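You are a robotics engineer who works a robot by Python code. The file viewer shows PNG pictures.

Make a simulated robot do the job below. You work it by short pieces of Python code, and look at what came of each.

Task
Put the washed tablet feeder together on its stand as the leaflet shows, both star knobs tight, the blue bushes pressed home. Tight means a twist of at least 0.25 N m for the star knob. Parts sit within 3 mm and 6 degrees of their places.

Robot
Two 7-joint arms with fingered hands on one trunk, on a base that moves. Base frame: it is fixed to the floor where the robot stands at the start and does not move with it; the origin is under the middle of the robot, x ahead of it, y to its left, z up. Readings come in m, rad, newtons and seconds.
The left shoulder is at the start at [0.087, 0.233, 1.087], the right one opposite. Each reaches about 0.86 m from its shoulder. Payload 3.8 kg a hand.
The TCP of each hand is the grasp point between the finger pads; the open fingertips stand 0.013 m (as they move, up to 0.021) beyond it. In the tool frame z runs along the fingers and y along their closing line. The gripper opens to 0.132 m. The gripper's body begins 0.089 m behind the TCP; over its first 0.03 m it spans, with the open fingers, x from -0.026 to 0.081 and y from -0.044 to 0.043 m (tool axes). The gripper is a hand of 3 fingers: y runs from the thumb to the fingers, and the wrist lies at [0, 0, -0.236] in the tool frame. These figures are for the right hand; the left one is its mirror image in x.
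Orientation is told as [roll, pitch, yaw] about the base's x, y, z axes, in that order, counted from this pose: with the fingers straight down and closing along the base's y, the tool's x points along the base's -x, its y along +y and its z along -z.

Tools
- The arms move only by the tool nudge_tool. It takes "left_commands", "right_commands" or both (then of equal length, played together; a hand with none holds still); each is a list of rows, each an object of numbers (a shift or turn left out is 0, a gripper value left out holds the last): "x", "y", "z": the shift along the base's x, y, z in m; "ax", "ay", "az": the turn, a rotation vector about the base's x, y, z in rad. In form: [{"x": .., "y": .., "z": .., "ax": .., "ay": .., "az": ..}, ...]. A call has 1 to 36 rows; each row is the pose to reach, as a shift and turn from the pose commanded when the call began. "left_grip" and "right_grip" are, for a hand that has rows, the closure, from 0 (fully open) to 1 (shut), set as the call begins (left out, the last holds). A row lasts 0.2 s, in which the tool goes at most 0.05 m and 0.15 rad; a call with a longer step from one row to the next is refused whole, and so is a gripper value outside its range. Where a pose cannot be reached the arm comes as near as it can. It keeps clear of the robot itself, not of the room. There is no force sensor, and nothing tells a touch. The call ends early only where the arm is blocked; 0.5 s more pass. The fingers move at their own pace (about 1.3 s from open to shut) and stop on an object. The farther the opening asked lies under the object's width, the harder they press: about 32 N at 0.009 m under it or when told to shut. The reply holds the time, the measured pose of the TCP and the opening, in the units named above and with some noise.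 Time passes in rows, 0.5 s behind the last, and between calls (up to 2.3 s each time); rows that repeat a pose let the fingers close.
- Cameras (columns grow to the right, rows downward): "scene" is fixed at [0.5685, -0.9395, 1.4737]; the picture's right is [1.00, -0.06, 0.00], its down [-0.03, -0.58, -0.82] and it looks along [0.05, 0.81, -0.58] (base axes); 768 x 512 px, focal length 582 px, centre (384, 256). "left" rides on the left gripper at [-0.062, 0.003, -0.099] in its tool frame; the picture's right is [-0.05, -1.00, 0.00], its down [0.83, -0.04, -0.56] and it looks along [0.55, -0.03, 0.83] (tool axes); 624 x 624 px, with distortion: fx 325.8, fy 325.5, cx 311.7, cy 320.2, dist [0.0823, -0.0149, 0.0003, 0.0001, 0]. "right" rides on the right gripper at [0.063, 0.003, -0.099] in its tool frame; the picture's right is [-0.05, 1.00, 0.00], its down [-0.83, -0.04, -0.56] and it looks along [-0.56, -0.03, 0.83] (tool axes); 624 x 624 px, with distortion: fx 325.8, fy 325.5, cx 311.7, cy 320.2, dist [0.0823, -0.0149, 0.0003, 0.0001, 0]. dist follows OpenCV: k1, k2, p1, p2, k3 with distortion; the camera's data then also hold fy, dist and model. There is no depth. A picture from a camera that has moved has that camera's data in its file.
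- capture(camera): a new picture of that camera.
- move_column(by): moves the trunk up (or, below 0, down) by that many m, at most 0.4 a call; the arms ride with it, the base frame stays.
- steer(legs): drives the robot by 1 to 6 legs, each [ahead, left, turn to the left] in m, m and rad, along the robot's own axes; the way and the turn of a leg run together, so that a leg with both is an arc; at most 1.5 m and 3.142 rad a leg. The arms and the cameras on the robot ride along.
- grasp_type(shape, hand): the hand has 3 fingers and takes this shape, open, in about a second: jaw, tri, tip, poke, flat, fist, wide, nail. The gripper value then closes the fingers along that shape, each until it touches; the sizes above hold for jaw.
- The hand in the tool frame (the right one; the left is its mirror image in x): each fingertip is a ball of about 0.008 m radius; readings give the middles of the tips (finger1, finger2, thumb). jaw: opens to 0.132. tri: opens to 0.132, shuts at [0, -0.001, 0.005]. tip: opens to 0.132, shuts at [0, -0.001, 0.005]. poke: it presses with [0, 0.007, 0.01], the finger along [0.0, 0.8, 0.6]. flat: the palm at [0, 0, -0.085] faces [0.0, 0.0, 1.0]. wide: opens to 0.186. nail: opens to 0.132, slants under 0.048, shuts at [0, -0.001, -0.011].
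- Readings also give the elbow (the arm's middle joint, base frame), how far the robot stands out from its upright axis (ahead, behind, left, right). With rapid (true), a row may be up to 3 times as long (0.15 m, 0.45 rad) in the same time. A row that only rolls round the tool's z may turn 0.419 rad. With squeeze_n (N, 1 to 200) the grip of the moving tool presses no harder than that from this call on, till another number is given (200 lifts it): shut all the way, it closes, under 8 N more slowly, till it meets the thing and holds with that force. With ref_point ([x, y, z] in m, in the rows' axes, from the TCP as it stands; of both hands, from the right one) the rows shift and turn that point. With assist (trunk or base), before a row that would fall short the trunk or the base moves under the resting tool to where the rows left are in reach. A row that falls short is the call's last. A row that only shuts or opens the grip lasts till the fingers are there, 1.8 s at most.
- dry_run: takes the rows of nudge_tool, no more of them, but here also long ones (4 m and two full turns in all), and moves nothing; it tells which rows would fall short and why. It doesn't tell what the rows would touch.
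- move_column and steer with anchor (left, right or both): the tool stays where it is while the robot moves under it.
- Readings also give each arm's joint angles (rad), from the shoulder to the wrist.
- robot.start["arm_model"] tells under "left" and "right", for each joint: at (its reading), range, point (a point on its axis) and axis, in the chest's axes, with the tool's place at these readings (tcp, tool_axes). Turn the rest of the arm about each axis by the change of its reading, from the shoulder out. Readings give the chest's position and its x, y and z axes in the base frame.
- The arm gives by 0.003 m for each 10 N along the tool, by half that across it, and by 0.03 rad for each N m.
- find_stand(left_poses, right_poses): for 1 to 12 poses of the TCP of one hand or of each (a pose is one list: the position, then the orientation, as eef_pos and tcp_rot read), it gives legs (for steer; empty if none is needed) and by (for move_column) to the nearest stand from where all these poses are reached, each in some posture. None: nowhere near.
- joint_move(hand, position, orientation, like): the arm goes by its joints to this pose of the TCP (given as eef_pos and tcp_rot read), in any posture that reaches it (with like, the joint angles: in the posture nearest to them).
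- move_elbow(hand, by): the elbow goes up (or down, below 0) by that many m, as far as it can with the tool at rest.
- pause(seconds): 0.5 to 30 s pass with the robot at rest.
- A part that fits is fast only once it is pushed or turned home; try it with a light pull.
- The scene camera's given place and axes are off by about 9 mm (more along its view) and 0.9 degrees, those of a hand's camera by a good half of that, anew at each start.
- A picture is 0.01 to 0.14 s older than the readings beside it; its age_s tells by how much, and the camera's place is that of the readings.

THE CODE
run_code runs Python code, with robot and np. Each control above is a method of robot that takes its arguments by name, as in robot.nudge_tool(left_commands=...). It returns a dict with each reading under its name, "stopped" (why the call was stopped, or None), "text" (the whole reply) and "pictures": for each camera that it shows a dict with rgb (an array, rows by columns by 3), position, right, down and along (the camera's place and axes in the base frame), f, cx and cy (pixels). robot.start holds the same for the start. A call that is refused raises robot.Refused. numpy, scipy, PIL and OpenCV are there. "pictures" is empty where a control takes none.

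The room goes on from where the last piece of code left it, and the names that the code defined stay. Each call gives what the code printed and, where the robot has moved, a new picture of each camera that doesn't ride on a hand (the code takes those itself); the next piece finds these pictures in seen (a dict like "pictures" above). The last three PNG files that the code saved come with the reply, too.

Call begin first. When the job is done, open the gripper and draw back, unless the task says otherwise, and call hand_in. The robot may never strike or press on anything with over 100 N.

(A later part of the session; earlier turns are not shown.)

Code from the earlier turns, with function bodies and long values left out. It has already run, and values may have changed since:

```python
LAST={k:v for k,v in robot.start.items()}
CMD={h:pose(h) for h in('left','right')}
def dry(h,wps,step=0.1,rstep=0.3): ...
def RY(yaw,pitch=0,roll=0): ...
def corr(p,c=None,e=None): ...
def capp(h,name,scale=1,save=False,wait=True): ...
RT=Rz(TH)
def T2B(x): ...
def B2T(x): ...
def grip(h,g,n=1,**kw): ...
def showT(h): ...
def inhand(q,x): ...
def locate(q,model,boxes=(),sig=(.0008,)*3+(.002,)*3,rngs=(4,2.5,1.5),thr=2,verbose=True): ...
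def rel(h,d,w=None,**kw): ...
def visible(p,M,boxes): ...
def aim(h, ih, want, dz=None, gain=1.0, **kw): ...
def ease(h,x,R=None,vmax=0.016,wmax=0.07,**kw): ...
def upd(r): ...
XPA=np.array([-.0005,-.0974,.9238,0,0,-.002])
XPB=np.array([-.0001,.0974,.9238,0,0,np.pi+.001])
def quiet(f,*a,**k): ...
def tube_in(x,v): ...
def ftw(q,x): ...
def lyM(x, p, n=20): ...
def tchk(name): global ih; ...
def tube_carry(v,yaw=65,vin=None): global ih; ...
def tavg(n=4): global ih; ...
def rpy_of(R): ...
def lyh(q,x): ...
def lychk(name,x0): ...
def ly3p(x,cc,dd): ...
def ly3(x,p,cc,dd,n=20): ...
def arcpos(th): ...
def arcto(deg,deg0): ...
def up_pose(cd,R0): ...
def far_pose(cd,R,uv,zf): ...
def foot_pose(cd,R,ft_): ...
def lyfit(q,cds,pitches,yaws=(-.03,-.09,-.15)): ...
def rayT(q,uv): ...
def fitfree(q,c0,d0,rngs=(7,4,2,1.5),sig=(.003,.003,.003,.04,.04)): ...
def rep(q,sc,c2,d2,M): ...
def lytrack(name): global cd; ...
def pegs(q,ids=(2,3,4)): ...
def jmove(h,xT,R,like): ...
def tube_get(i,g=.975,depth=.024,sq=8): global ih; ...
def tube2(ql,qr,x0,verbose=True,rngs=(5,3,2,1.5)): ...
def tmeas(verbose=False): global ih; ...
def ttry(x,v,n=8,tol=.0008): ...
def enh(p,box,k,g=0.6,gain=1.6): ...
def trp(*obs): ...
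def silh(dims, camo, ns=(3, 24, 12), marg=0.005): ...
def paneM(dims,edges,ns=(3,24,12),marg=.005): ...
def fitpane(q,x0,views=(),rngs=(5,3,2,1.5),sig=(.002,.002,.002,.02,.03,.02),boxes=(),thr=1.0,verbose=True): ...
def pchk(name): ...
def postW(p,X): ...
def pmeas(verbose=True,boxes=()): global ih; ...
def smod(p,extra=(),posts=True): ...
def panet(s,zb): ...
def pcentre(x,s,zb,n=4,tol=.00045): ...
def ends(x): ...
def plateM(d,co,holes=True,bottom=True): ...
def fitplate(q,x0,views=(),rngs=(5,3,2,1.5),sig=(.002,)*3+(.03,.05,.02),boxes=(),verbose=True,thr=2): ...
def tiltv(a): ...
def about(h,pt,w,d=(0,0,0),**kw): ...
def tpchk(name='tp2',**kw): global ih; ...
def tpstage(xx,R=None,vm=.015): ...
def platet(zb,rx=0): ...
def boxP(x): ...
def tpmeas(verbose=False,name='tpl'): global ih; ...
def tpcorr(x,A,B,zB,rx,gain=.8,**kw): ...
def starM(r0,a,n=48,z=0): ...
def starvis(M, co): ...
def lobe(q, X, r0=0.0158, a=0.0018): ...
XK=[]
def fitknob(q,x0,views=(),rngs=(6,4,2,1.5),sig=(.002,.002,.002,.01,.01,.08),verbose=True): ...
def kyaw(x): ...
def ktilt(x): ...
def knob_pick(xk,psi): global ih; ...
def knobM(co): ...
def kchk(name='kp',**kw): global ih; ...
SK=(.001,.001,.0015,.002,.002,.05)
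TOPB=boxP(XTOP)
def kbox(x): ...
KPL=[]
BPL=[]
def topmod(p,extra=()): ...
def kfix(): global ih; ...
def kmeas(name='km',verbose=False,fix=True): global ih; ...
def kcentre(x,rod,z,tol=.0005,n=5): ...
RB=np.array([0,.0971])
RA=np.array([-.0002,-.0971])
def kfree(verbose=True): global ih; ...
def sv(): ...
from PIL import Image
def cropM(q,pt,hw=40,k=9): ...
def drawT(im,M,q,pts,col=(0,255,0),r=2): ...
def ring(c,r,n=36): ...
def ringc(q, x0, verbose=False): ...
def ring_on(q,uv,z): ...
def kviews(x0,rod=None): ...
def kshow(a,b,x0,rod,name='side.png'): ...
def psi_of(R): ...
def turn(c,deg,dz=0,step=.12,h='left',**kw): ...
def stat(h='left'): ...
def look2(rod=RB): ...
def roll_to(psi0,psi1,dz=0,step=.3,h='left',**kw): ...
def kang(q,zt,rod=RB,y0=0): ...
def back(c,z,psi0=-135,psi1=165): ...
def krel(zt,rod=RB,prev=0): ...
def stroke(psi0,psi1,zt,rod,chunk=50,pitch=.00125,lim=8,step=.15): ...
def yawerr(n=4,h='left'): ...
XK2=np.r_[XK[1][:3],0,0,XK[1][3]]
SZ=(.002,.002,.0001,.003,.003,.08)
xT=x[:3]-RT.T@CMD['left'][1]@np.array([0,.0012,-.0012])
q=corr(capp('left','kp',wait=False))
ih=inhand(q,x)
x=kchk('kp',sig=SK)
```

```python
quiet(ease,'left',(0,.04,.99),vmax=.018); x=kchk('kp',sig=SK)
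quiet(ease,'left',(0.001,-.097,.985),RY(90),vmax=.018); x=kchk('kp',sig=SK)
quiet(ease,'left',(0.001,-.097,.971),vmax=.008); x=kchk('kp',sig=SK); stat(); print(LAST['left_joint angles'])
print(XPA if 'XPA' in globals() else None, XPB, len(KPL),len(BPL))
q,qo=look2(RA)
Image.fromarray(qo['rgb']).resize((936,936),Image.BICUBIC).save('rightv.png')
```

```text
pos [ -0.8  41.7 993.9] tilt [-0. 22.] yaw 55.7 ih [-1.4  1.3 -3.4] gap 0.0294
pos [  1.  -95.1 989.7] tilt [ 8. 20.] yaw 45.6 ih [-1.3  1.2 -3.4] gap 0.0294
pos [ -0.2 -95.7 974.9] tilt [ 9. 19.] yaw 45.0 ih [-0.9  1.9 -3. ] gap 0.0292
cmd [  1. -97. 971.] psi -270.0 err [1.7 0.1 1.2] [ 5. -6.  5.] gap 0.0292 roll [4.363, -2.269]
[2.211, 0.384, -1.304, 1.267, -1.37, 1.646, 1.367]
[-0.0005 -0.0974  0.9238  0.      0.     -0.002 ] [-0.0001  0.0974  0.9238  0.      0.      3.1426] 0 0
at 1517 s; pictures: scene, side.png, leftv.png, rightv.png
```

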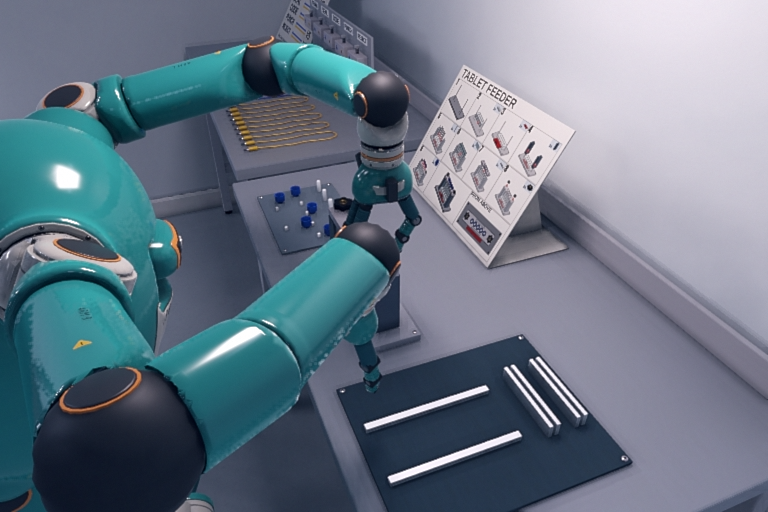

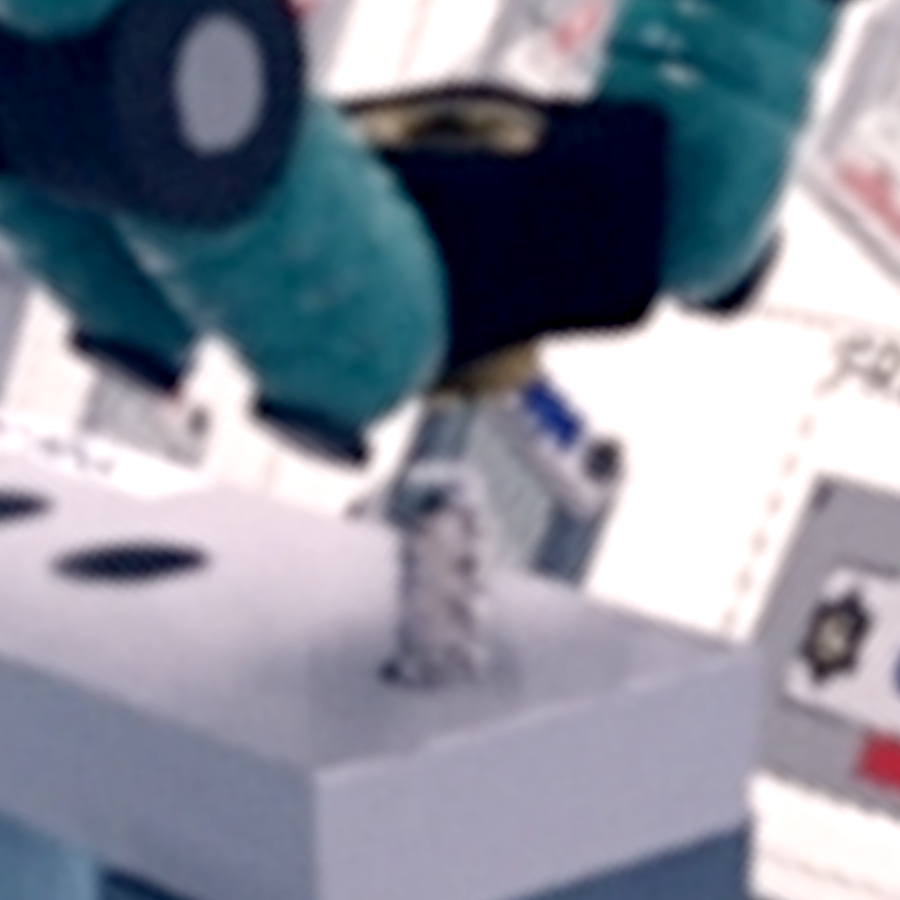

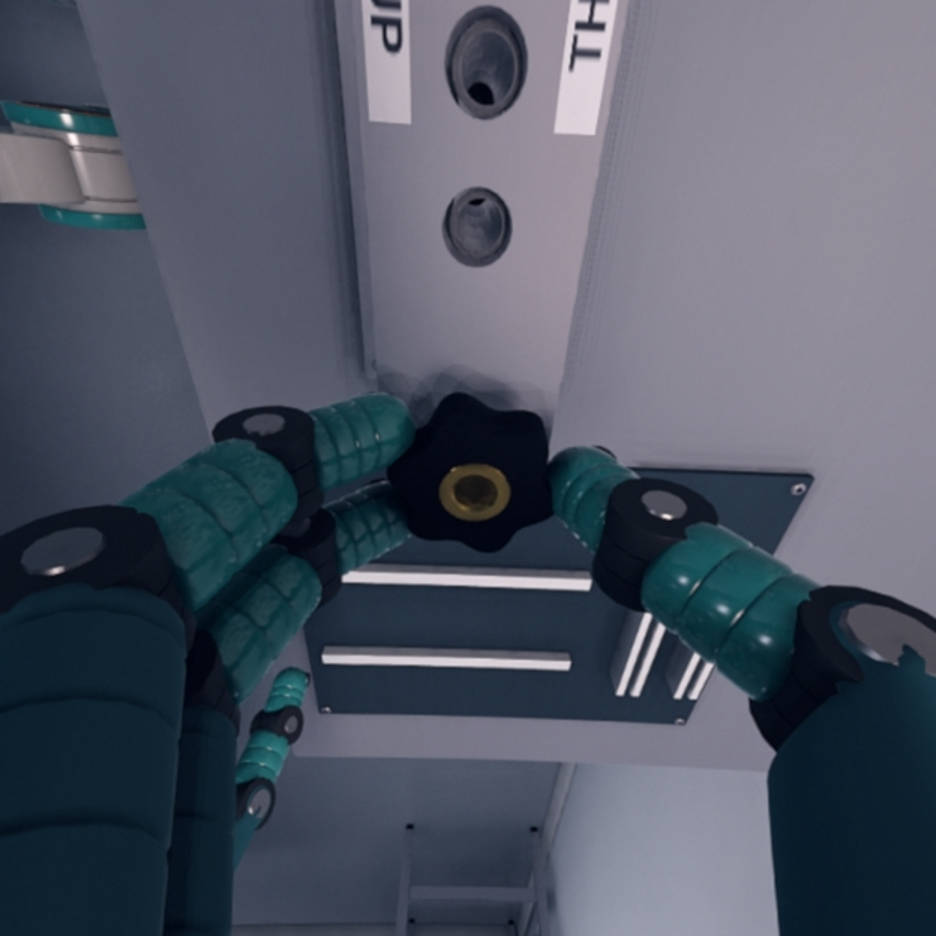

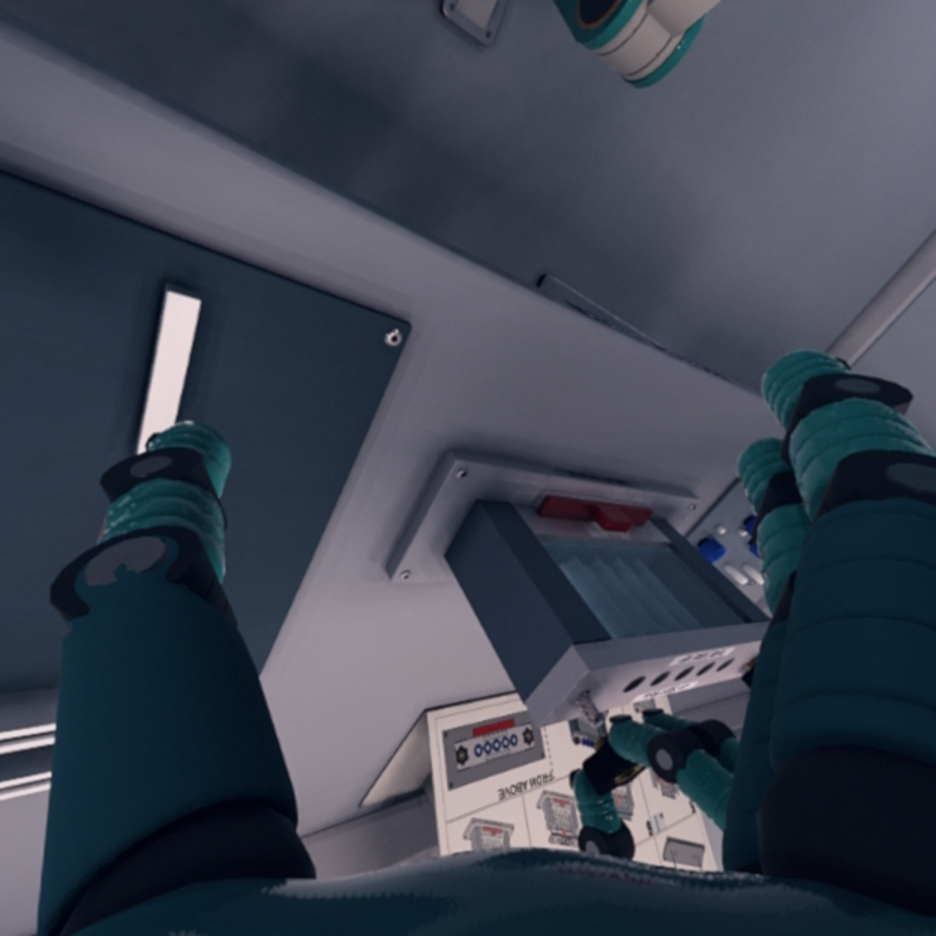

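```python
KPL.append(kbox(np.array([0,.0971,.9545,0,0,0])))
def kviews(x0,xp=XPA):
    r=robot.pause(seconds=.5); upd(r); q=corr(capp('left','km',wait=False)); qo=corr(capp('right','ko',wait=False)); xx=np.r_[x0,0,0,0]
    a=locate(q,lambda p: topmod(p,[kbox(xx)]),sig=(.001,)*3+(.002,)*3,rngs=(5,3,2,1.5),verbose=True)
    b=locate(qo,lambda p: np.vstack([topmod(p,[kbox(xx)]),visible(p,postW(p,xp),[TOPB])]),sig=(.001,)*3+(.003,)*3,rngs=(5,3,2,1.5),verbose=True)
    return a,b
quiet(rel,'left',(0,0,-.003),step=.002)
x0=(0,-.097,.970); a,b=kviews(x0); kshow(a,b,x0,RA)
```

```text
loc n 58 med 0.15 e [ 0.5 -0.3  2.1 -0.3 -1.2  1.1] sd [0.15 0.25 0.29 2.   0.95 1.65]
loc n 224 med 0.16 e [-0.1 -0.3  0.3  1.2  0.2 -2.8] sd [0.48 0.32 0.36 1.01 1.44 1.4 ]
968.0 [   1.46 -101.32] 7.79 [502. 226.]
969.0 [   1.4  -100.61] 7.7 [496. 209.]
970.0 [  1.34 -99.9 ] 7.62 [489. 192.]
971.0 [  1.29 -99.19] 7.53 [483. 174.]
972.0 [  1.23 -98.48] 7.44 [476. 157.]
tcp [  2.9 -97.5 971.6] cmd [  1. -97. 968.]
at 1518 s; pictures: scene, side.png
```

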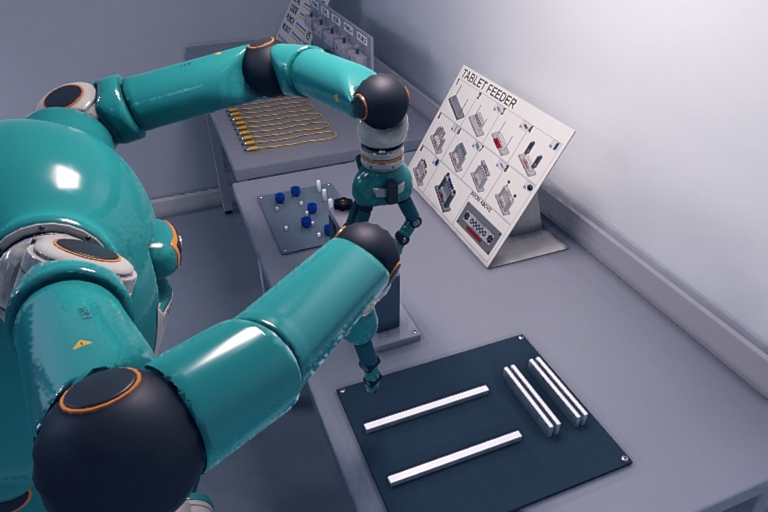

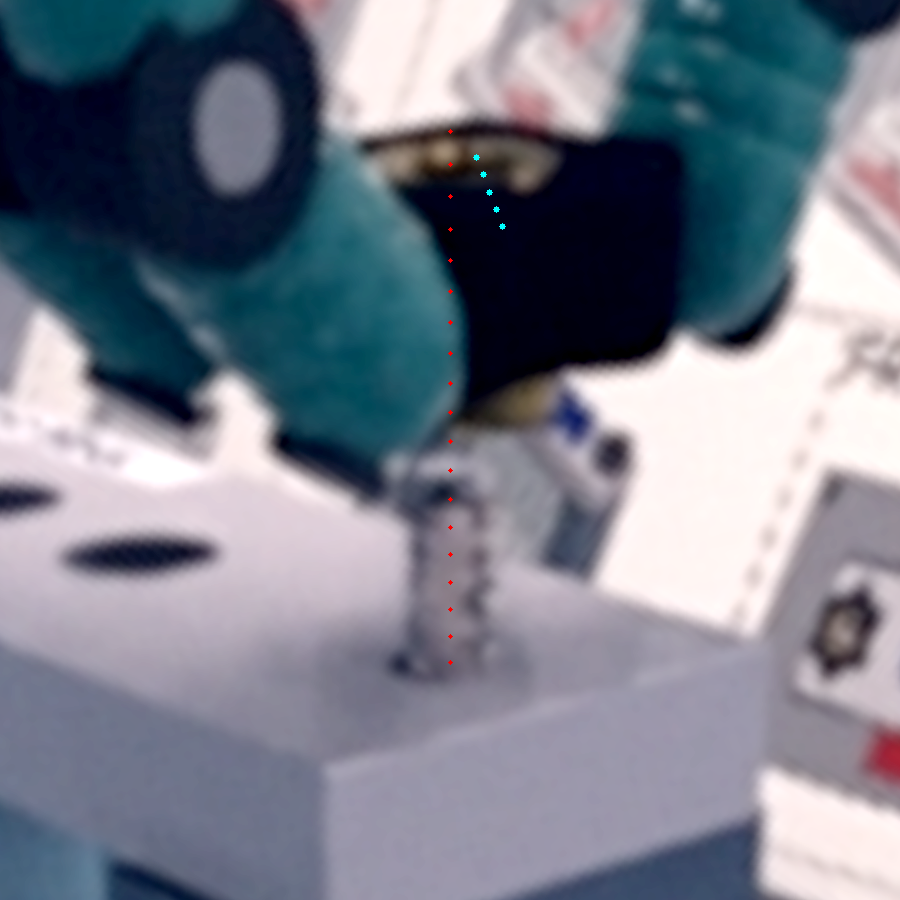

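```python
quiet(rel,'left',(-.0014,.0003,-.003),step=.0015)
x0=(0,-.097,.968); a,b=kviews(x0); kshow(a,b,x0,RA)
```

```text
loc n 59 med 0.13 e [ 0.5 -0.3  1.4 -0.5 -1.8  0.9] sd [0.14 0.25 0.25 2.06 0.92 1.51]
loc n 222 med 0.17 e [-0.  -0.3  0.2  1.4  0.5 -2.6] sd [0.48 0.32 0.36 0.99 1.45 1.38]
966.0 [ -0.1  -98.09] 7.59 [459. 255.]
967.0 [ -0.16 -97.38] 7.5 [453. 238.]
968.0 [ -0.22 -96.67] 7.41 [446. 221.]
969.0 [ -0.28 -95.96] 7.32 [440. 204.]
970.0 [ -0.34 -95.25] 7.24 [433. 187.]
tcp [  1.4 -96.3 966.8] cmd [ -0.4 -96.7 965. ]
at 1520 s; pictures: scene, side.png
```

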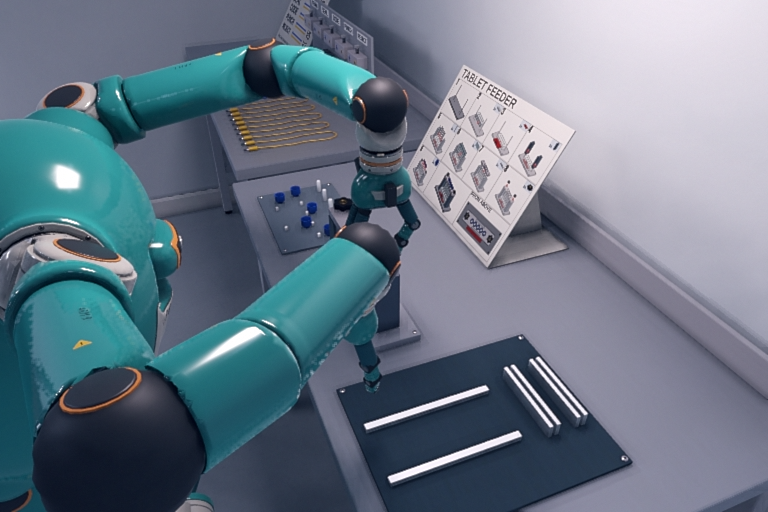

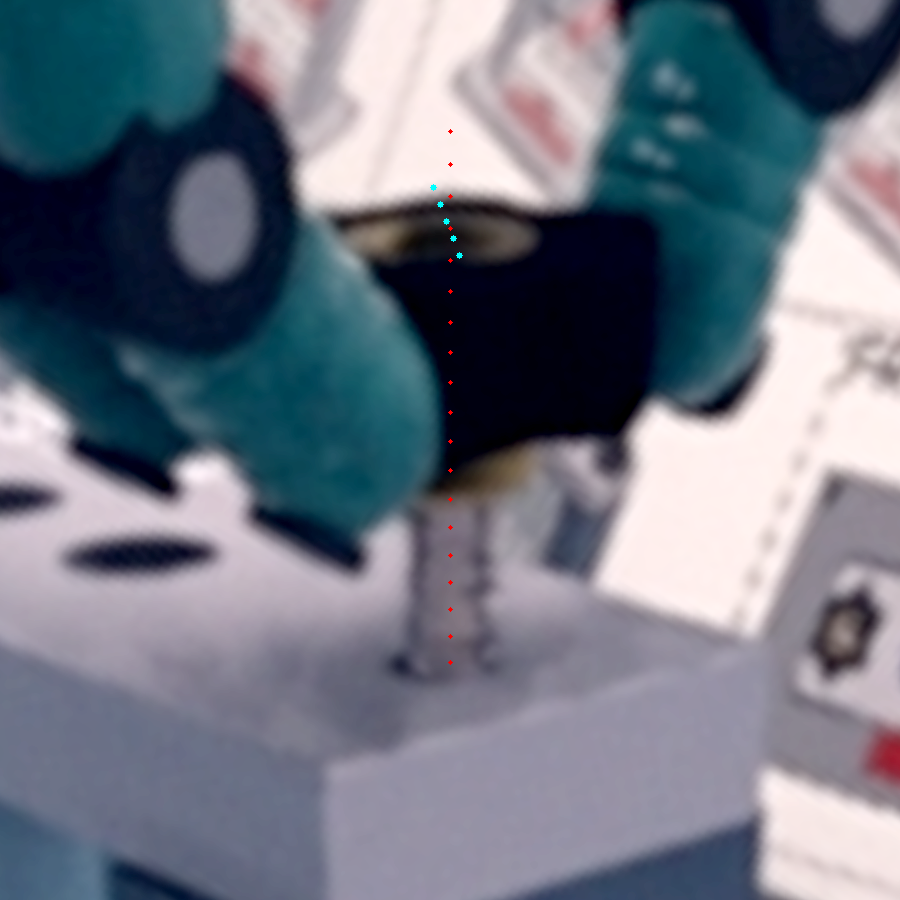

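```python
quiet(rel,'left',(.0002,-.0007,0),step=.0015)
quiet(rel,'left',(0,0,-.003),step=.001)
x0=(0,-.097,.964); a,b=kviews(x0); kshow(a,b,x0,RA); stat()
```

```text
loc n 58 med 0.14 e [ 0.6 -0.   1.3 -0.2 -1.7  1.8] sd [0.15 0.22 0.27 1.92 0.96 1.73]
loc n 218 med 0.17 e [ 0.1 -0.4  0.1  2.1  0.7 -2.3] sd [0.49 0.32 0.37 0.99 1.49 1.39]
962.0 [ -0.06 -99.19] 7.58 [468. 320.]
963.0 [ -0.11 -98.48] 7.49 [462. 303.]
964.0 [ -0.17 -97.78] 7.41 [456. 286.]
965.0 [ -0.23 -97.07] 7.32 [449. 269.]
966.0 [ -0.29 -96.36] 7.23 [443. 253.]
tcp [  1.5 -97.2 963.2] cmd [ -0.2 -97.4 962. ]
cmd [ -0.2 -97.4 962. ] psi -270.0 err [ 1.2 -0.3 -0.4] [ 5. -4.  3.] gap 0.0296 roll [4.363, -2.269]
at 1521 s; pictures: scene, side.png
```

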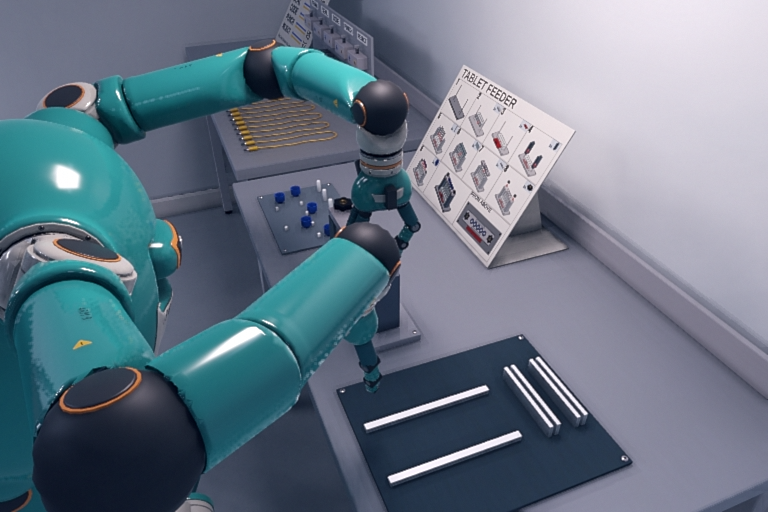

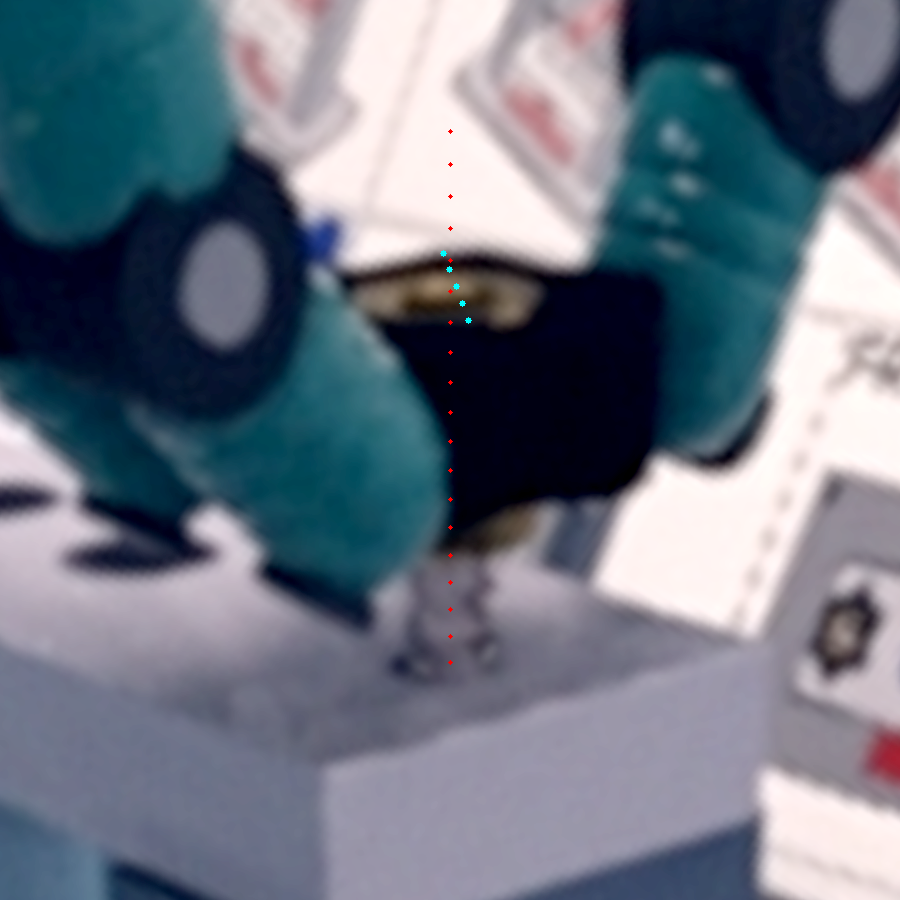

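```python
quiet(rel,'left',(0,0,-.003),step=.001); upd(robot.pause(seconds=.5)); stat()
quiet(rel,'left',(0,0,-.0025),step=.001)
x0=(0,-.097,.959); a,b=kviews(x0); kshow(a,b,x0,RA); stat()
```

```text
cmd [ -0.2 -97.4 959. ] psi -270.0 err [ 0.7 -0.8  0.3] [ 5. -6.  5.] gap 0.0296 roll [4.363, -1.571]
loc n 54 med 0.2 e [ 1.3 -0.   1.4 -0.2 -1.4  0.4] sd [0.15 0.22 0.26 1.95 1.   1.46]
loc n 208 med 0.16 e [ 0.1 -0.3  0.1  1.3  0.2 -2. ] sd [0.48 0.31 0.37 1.   1.47 1.37]
957.0 [  0.63 -99.34] 7.65 [476. 394.]
958.0 [  0.56 -98.63] 7.57 [470. 378.]
959.0 [  0.5  -97.92] 7.48 [463. 362.]
960.0 [  0.44 -97.22] 7.39 [457. 345.]
961.0 [  0.38 -96.51] 7.3 [451. 329.]
tcp [  1.8 -97.3 958.5] cmd [ -0.2 -97.4 956.5]
cmd [ -0.2 -97.4 956.5] psi -270.0 err [ 0.8 -0.5  1.5] [ 5. -6.  5.] gap 0.0297 roll [4.363, -1.571]
at 1524 s; pictures: scene, side.png
```

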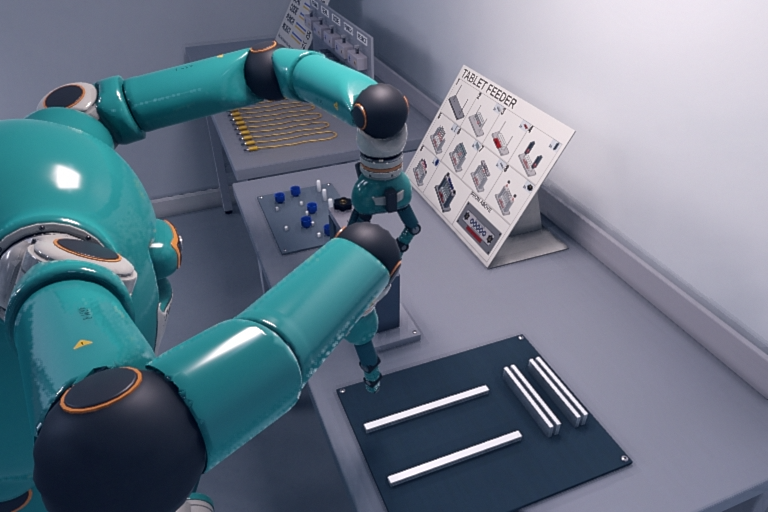

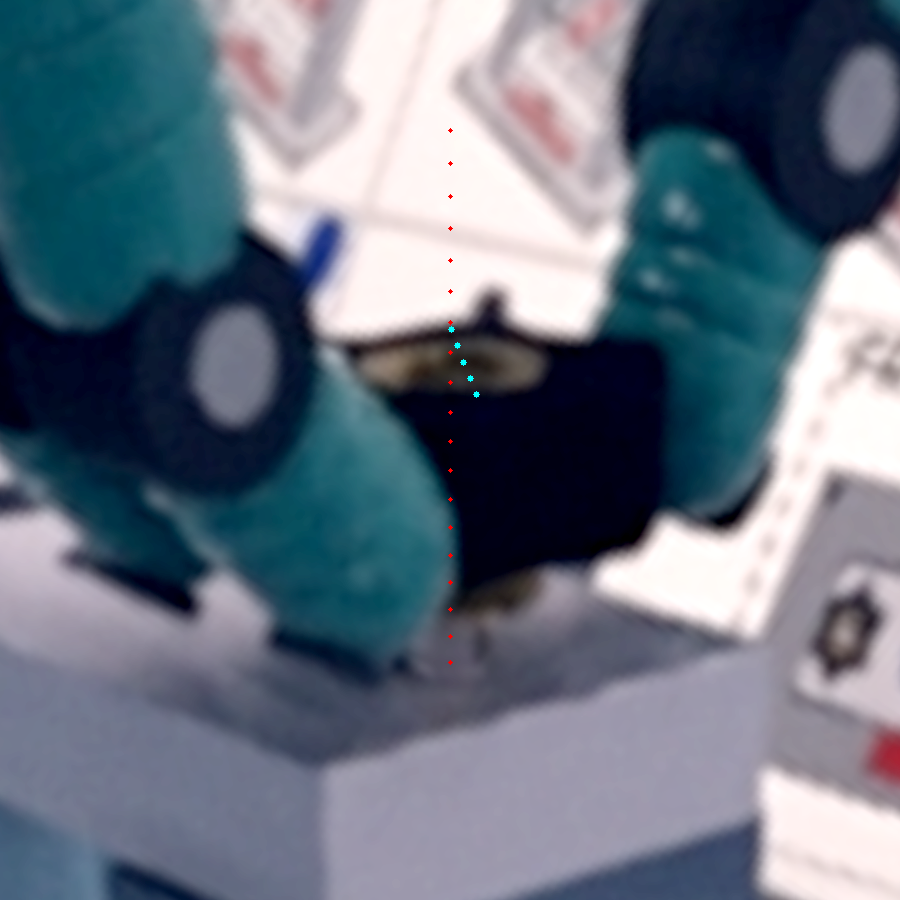

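```python
CA=np.array([-.0012,-.0973])
for i in range(3): turn(CA,-75,dz=-.0003)
quiet(rel,'left',(0,0,.0035),step=.001); upd(robot.pause(seconds=.5)); stat()
q,qo=look2(RA)
quiet(rel,'left',(0,0,-.0025),step=.001); upd(robot.pause(seconds=.5)); stat()
```

```text
cmd [ -1.  -98.3 956.2] psi 15.0 err [ 0.4 -0.5  0.8] [-1.  1. -2.] gap 0.0297 roll [2.967, -2.967]
cmd [ -2.1 -97.7 955.9] psi -60.0 err [0.5 1.2 1.2] [ 0. -2. -3.] gap 0.0299 roll [1.745, -4.189]
cmd [ -1.8 -96.5 955.6] psi -135.0 err [0.7 0.7 1. ] [ 2. -1.  2.] gap 0.0295 roll [0.349, -5.585]
cmd [ -1.8 -96.5 959.1] psi -135.0 err [ 1.7  1.7 -2.8] [ 1.  1. -0.] gap 0.0293 roll [0.349, -5.585]
cmd [ -1.8 -96.5 956.6] psi -135.0 err [ 1.7  1.7 -0.7] [-1. -1. -0.] gap 0.0293 roll [0.349, -5.585]
at 1536 s; pictures: scene, side.png, leftv.png
```

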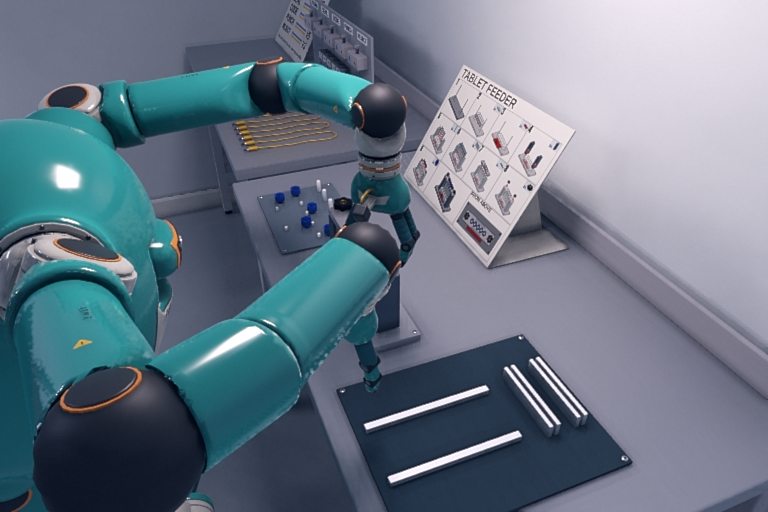

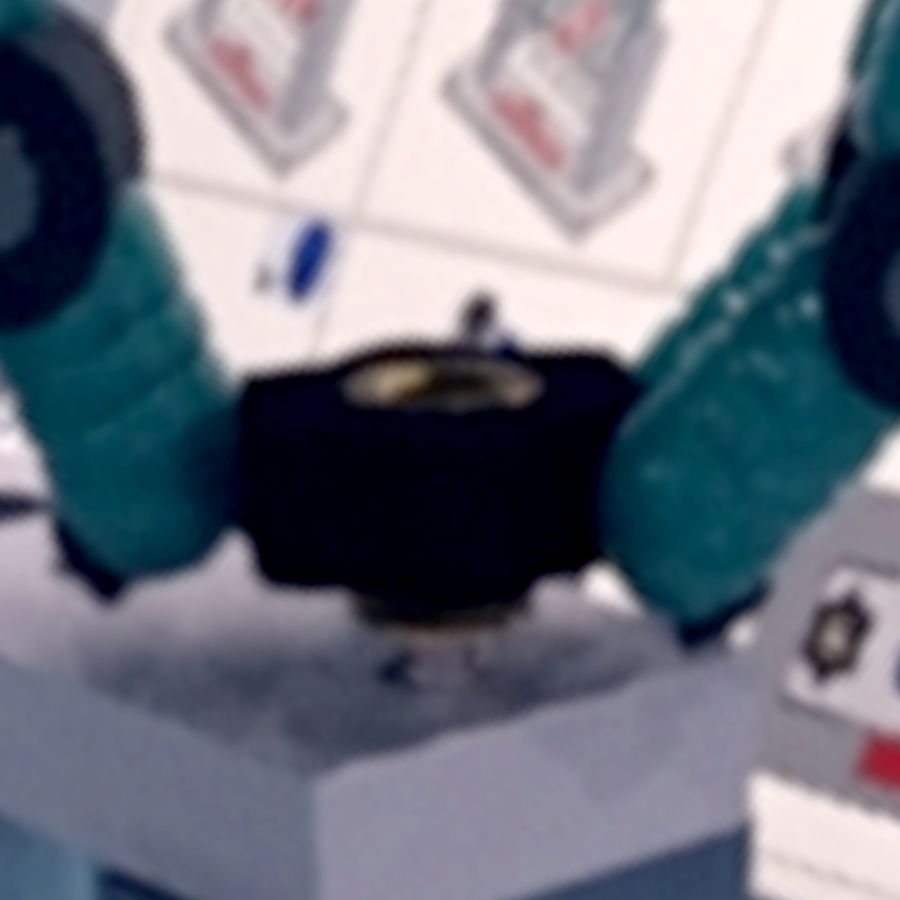

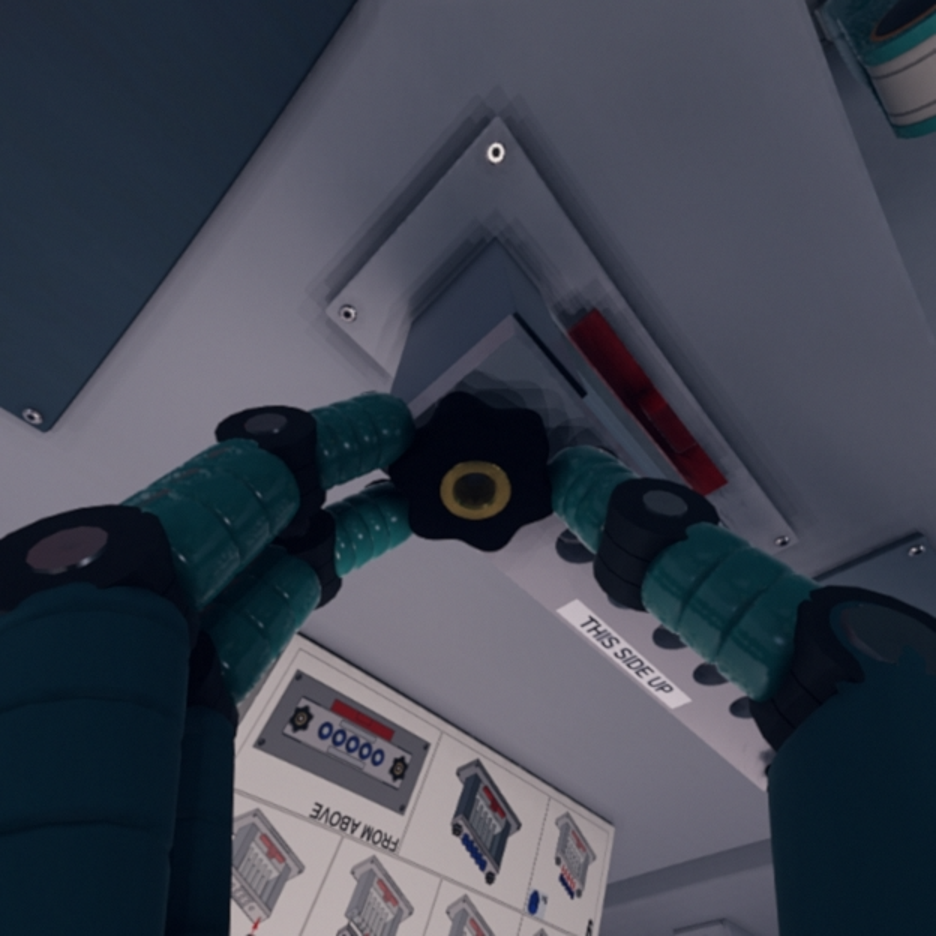

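```python
CA=(-.0012,-.0970)
for z in (.9565,.9558,.9552):
    back(CA,z)
    grip('left',1,n=3,squeeze_n=25); stat()
    PSI=stroke(165,-135,z+.0005,RA,chunk=100,lim=12,step=.2)
    if PSI>-134: break
q,qo=look2(RA); stat()
```

```text
cmd [ -1.2 -97.  957.5] psi -195.0 err [0.4 0.1 0.4] [6. 0. 3.] gap 0.0496 roll [5.585, -0.349]
cmd [ -1.2 -97.  956.5] psi -195.0 err [2.3 1.  0.6] [4. 1. 1.] gap 0.0291 roll [5.585, -0.349]
start rel -13.4 [ -0.6 -97.1 958.6]
65 rel -13.2 yawerr 2.2 perr [2.4 0.6 0.6] gap 0.029 [ -0.1 -95.8 959. ]
-35 rel -13.4 yawerr -1.5 perr [2.  0.5 0.8] gap 0.0288 [  1.4 -97.2 959.9]
-135 rel -13.0 yawerr -2.1 perr [0.9 0.2 1.1] gap 0.0282 [ -1.2 -97.7 959.2]
cmd [ -1.2 -97.  956.8] psi -195.0 err [1.8 0.3 1.5] [ 4.  2. -1.] gap 0.0496 roll [5.585, -0.349]
cmd [ -1.2 -97.  955.8] psi -195.0 err [2.3 2.  0. ] [ 5.  3. -5.] gap 0.0297 roll [5.585, -0.349]
start rel -13.2 [ -1.  -96.8 958.6]
65 rel -13.0 yawerr -4.8 perr [ 3.2  0.1 -1.1] gap 0.0292 [ -0.3 -95.9 957.7]
-35 rel -13.0 yawerr -4.5 perr [ 1.8 -0.5  0.3] gap 0.0292 [  1.2 -97.4 958.7]
-135 rel -13.0 yawerr -4.1 perr [-0.4 -0.2  0.5] gap 0.0295 [ -1.  -97.4 957.6]
cmd [ -1.2 -97.  956.2] psi -195.0 err [-0.  -1.   1.4] [4. 4. 0.] gap 0.0507 roll [5.585, -0.349]
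cmd [ -1.2 -97.  955.2] psi -195.0 err [1.9 0.5 0.1] [ 4.  3. -4.] gap 0.0303 roll [5.585, -0.349]
start rel -13.3 [ -0.7 -96.8 957.3]
65 rel -12.9 yawerr -5.8 perr [ 2.  -1.2  1.8] gap 0.0298 [ -0.3 -97.  957.3]
-35 rel -12.7 yawerr -4.5 perr [ 1.7 -1.6  2.1] gap 0.0296 [  0.6 -97.8 958. ]
-135 rel -13.0 yawerr 1.9 perr [ 1.2 -0.1  2. ] gap 0.0293 [ -1.3 -98.  957.2]
cmd [ -1.2 -97.  954.2] psi -135.0 err [ 1.2 -0.1  2.1] [-1.  1.  3.] gap 0.0293 roll [0.349, -5.585]
at 1581 s; pictures: scene, side.png, leftv.png
```

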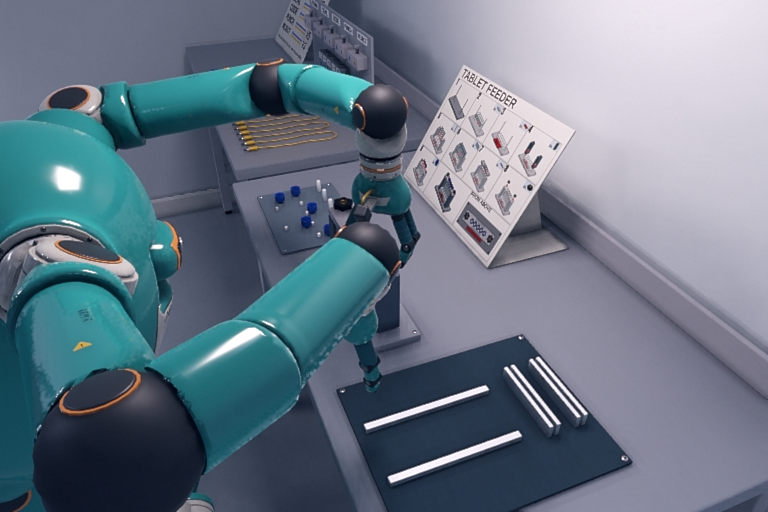

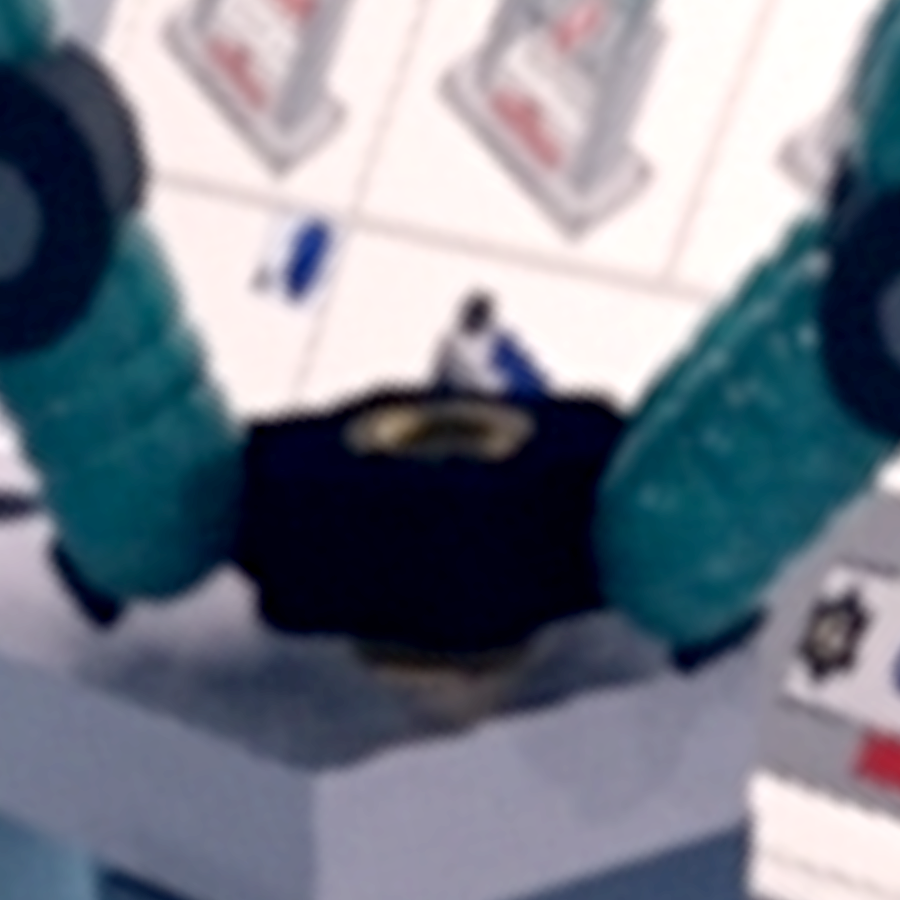

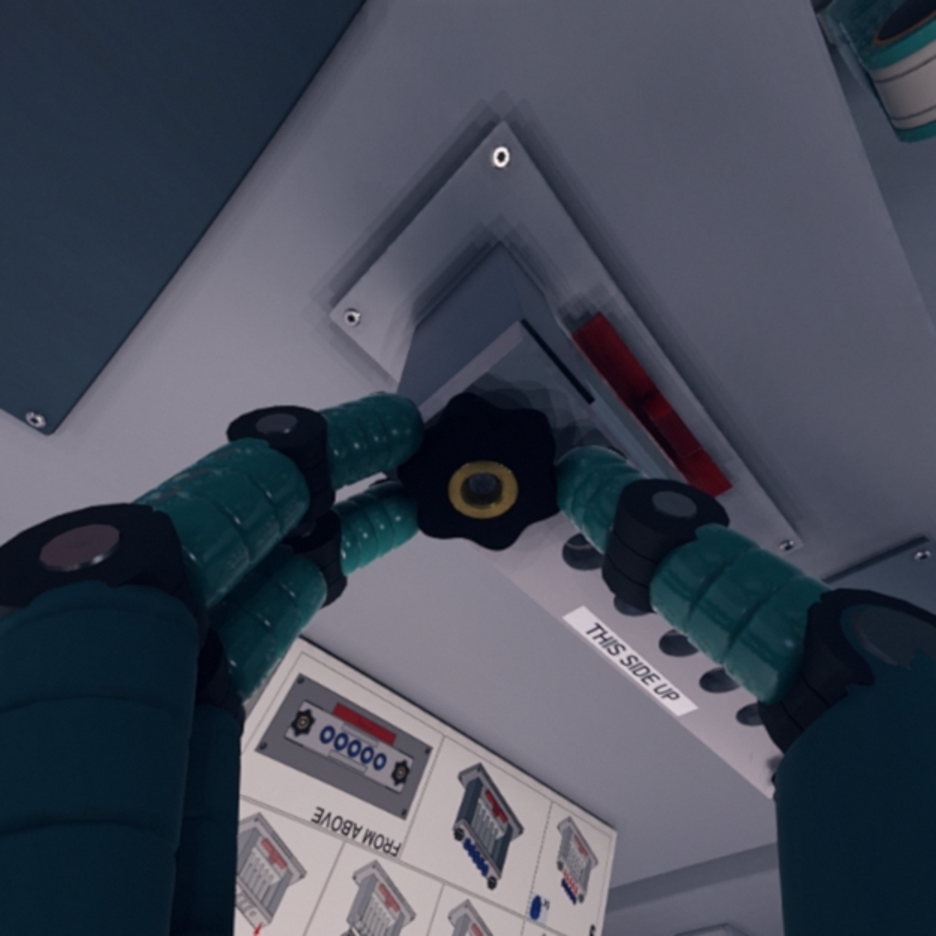

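```python
back(CA,.9548)
grip('left',1,n=3,squeeze_n=200); stat()
PSI=stroke(165,-135,.956,RA,chunk=37.5,lim=15,step=.15,pitch=.001)
print(PSI)
if PSI<-134:
    back(CA,.9545)
    grip('left',1,n=3,squeeze_n=200); stat()
    PSI=stroke(165,-135,.955,RA,chunk=15,lim=25,step=.1,pitch=.0006)
q,qo=look2(RA); stat()
```

```text
cmd [ -1.2 -97.  955.8] psi -195.0 err [0.  0.4 0.8] [ 3.  1. -4.] gap 0.0503 roll [5.585, -0.349]
cmd [ -1.2 -97.  954.8] psi -195.0 err [ 0.2  0.  -1.3] [1. 2. 1.] gap 0.0297 roll [5.585, -0.349]
start rel -13.0 [ -1.5 -96.8 957.1]
127.5 rel -13.1 yawerr -1.6 perr [ 0.7  0.4 -1.1] gap 0.0297 [ -0.9 -96.  956.3]
90.0 rel -13.5 yawerr 0.9 perr [ 2.4  0.9 -0.2] gap 0.0297 [ -0.4 -96.9 956.2]
52.5 rel -13.0 yawerr -0.6 perr [ 2.7  0.6 -0.2] gap 0.0296 [  0.7 -95.7 956.8]
15.0 rel -12.7 yawerr -4.1 perr [ 2.2 -0.2  0.1] gap 0.0294 [  0.3 -96.6 956.5]
-22.5 rel -12.6 yawerr 1.4 perr [ 0.8 -1.7  0. ] gap 0.0294 [  0.3 -97.7 957. ]
-60.0 rel -12.6 yawerr -3.1 perr [ 0.3 -2.   0. ] gap 0.0295 [ -0.2 -98.1 956.3]
-97.5 rel -13.2 yawerr 4.4 perr [ 0.6  0.6 -0.5] gap 0.0295 [ -0.7 -97.4 955.6]
-135 rel -12.9 yawerr 0.9 perr [ 0.2  1.2 -0.1] gap 0.0265 [ -0.4 -96.6 954.5]
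-135
cmd [ -1.2 -97.  955.5] psi -195.0 err [1.8 1.9 1.9] [ 6. -2.  2.] gap 0.05 roll [5.585, -0.349]
cmd [ -1.2 -97.  954.5] psi -195.0 err [1.5 0.5 0.3] [ 4. -1.  0.] gap 0.031 roll [5.585, -0.349]
start rel -13.1 [ -1.  -96.1 955. ]
150 rel -12.7 yawerr 0.7 perr [1.4 0.5 0.4] gap 0.0306 [ -0.7 -96.8 954. ]
135 rel -13.1 yawerr -2.5 perr [1.4 0.5 0.8] gap 0.0305 [ -0.6 -95.5 954.9]
120 rel -12.6 yawerr -0.7 perr [1.4 0.5 0.7] gap 0.0299 [ -0.9 -96.  954.4]
105 rel -13.0 yawerr -1.9 perr [1.4 0.5 0.4] gap 0.03 [ -0.7 -95.9 954.8]
90 rel -12.6 yawerr -1.1 perr [1.2 0.7 0.4] gap 0.03 [ -0.8 -95.8 954.6]
75 rel -12.0 yawerr 1.7 perr [1.1 0.6 0.4] gap 0.03 [  0.1 -95.7 954.6]
60 rel -11.7 yawerr 3.5 perr [1.2 0.6 0.4] gap 0.03 [  0.1 -95.5 954.8]
45 rel -11.3 yawerr 9.3 perr [1.1 0.6 0.4] gap 0.0299 [  0.2 -96.2 955.1]
30 rel -10.5 yawerr 3.1 perr [1.  0.7 0.5] gap 0.0301 [  0.3 -96.4 955. ]
15 rel -9.8 yawerr 12.9 perr [1.1 0.8 0.8] gap 0.0301 [  0.7 -95.9 954.3]
0 rel -8.7 yawerr 9.7 perr [ 1.5 -0.4  0.9] gap 0.0301 [  0.5 -97.  954.7]
-15 rel -8.0 yawerr 16.5 perr [ 1.4 -0.4  0.9] gap 0.0301 [  0.9 -96.9 955. ]
-30 rel -6.6 yawerr 16.3 perr [ 1.6 -0.2  0.9] gap 0.0301 [  0.9 -97.1 955. ]
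-45 rel -6.4 yawerr 18.1 perr [ 1.8 -0.   1. ] gap 0.0299 [  0.4 -97.8 954.9]
cmd [ -1.2 -97.  954.1] psi -45.0 err [ 1.8 -0.   1. ] [ 1.  1. 18.] gap 0.0299 roll [1.92, -4.014]
at 1625 s; pictures: scene, side.png, leftv.png
```

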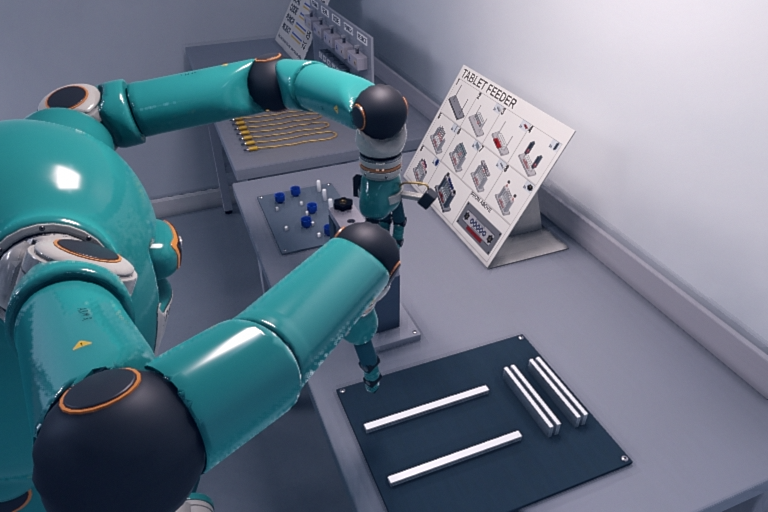

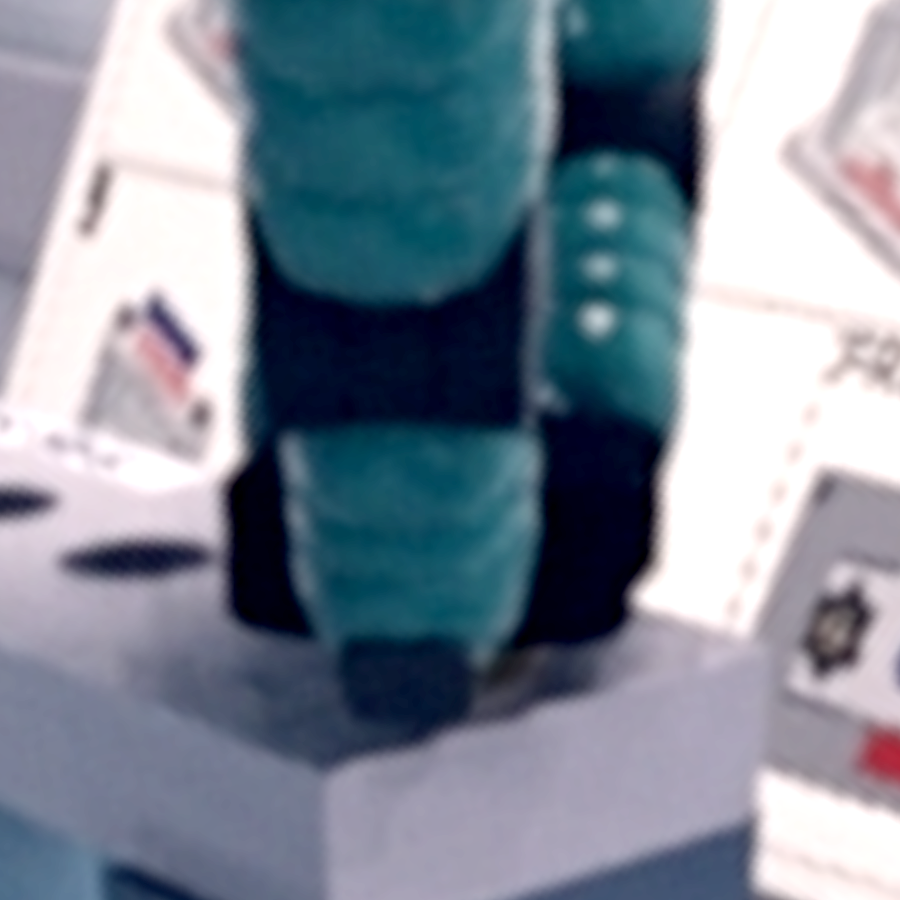

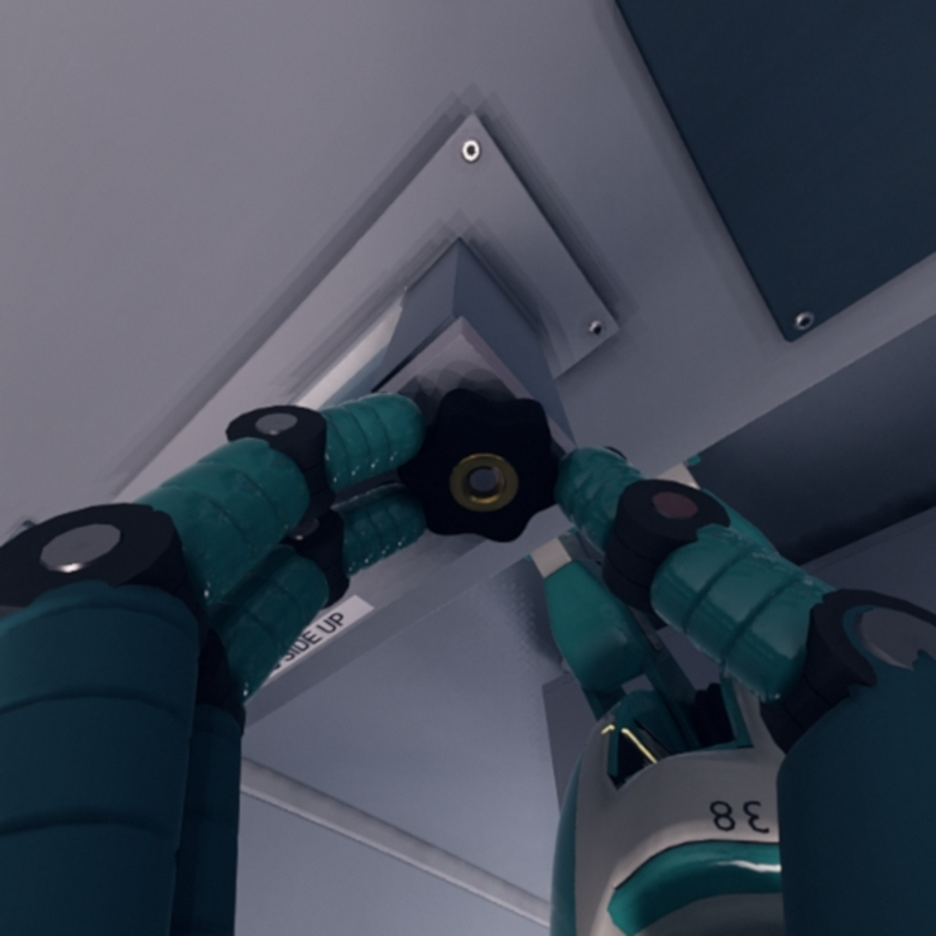

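```python
print(yawerr(1)); d,ps,x=krel(.954,RA,-6); print(d,ps,kyaw(x))
grip('left',.62,n=3)
print(yawerr(1)); d,ps,x=krel(.954,RA,-6); print(d,ps,kyaw(x)); K2YAW=kyaw(x)
quiet(ease,'left',(-.001,-.097,.99),vmax=.015)
quiet(ease,'left',(-.001,.097,.99),RY(-23),vmax=.03)
quiet(ease,'left',(-.0012,.0969,.955),vmax=.012); upd(robot.pause(seconds=.5)); stat()
d,ps,x=krel(.954,RB,0); print('open',d,ps,kyaw(x),np.round(x[:3]*1000,1))
Image.fromarray(krel.q['rgb']).resize((936,936),Image.BICUBIC).save('leftv.png')
```

```text
(array([18.1]), array([ 2.128,  0.368, -1.22 ,  1.297, -1.466,  1.689, -0.946]))
-6.434263215507002 -44.1973820015441 39.3683547829489
(array([1.1]), array([ 2.128,  0.368, -1.218,  1.295, -1.468,  1.689, -0.965]))
-4.879662880657307 -44.964652984772485 40.15568413457021
cmd [ -1.2  96.9 955. ] psi -23.0 err [ 1.2 -0.8  2.8] [-5.  2. -4.] gap 0.051 roll [2.269, -3.665]
open 0.9938360733667082 -23.129721778943747 67.86411429442296 [  1.2  96.8 955.4]
at 1633 s; pictures: scene, leftv.png
```

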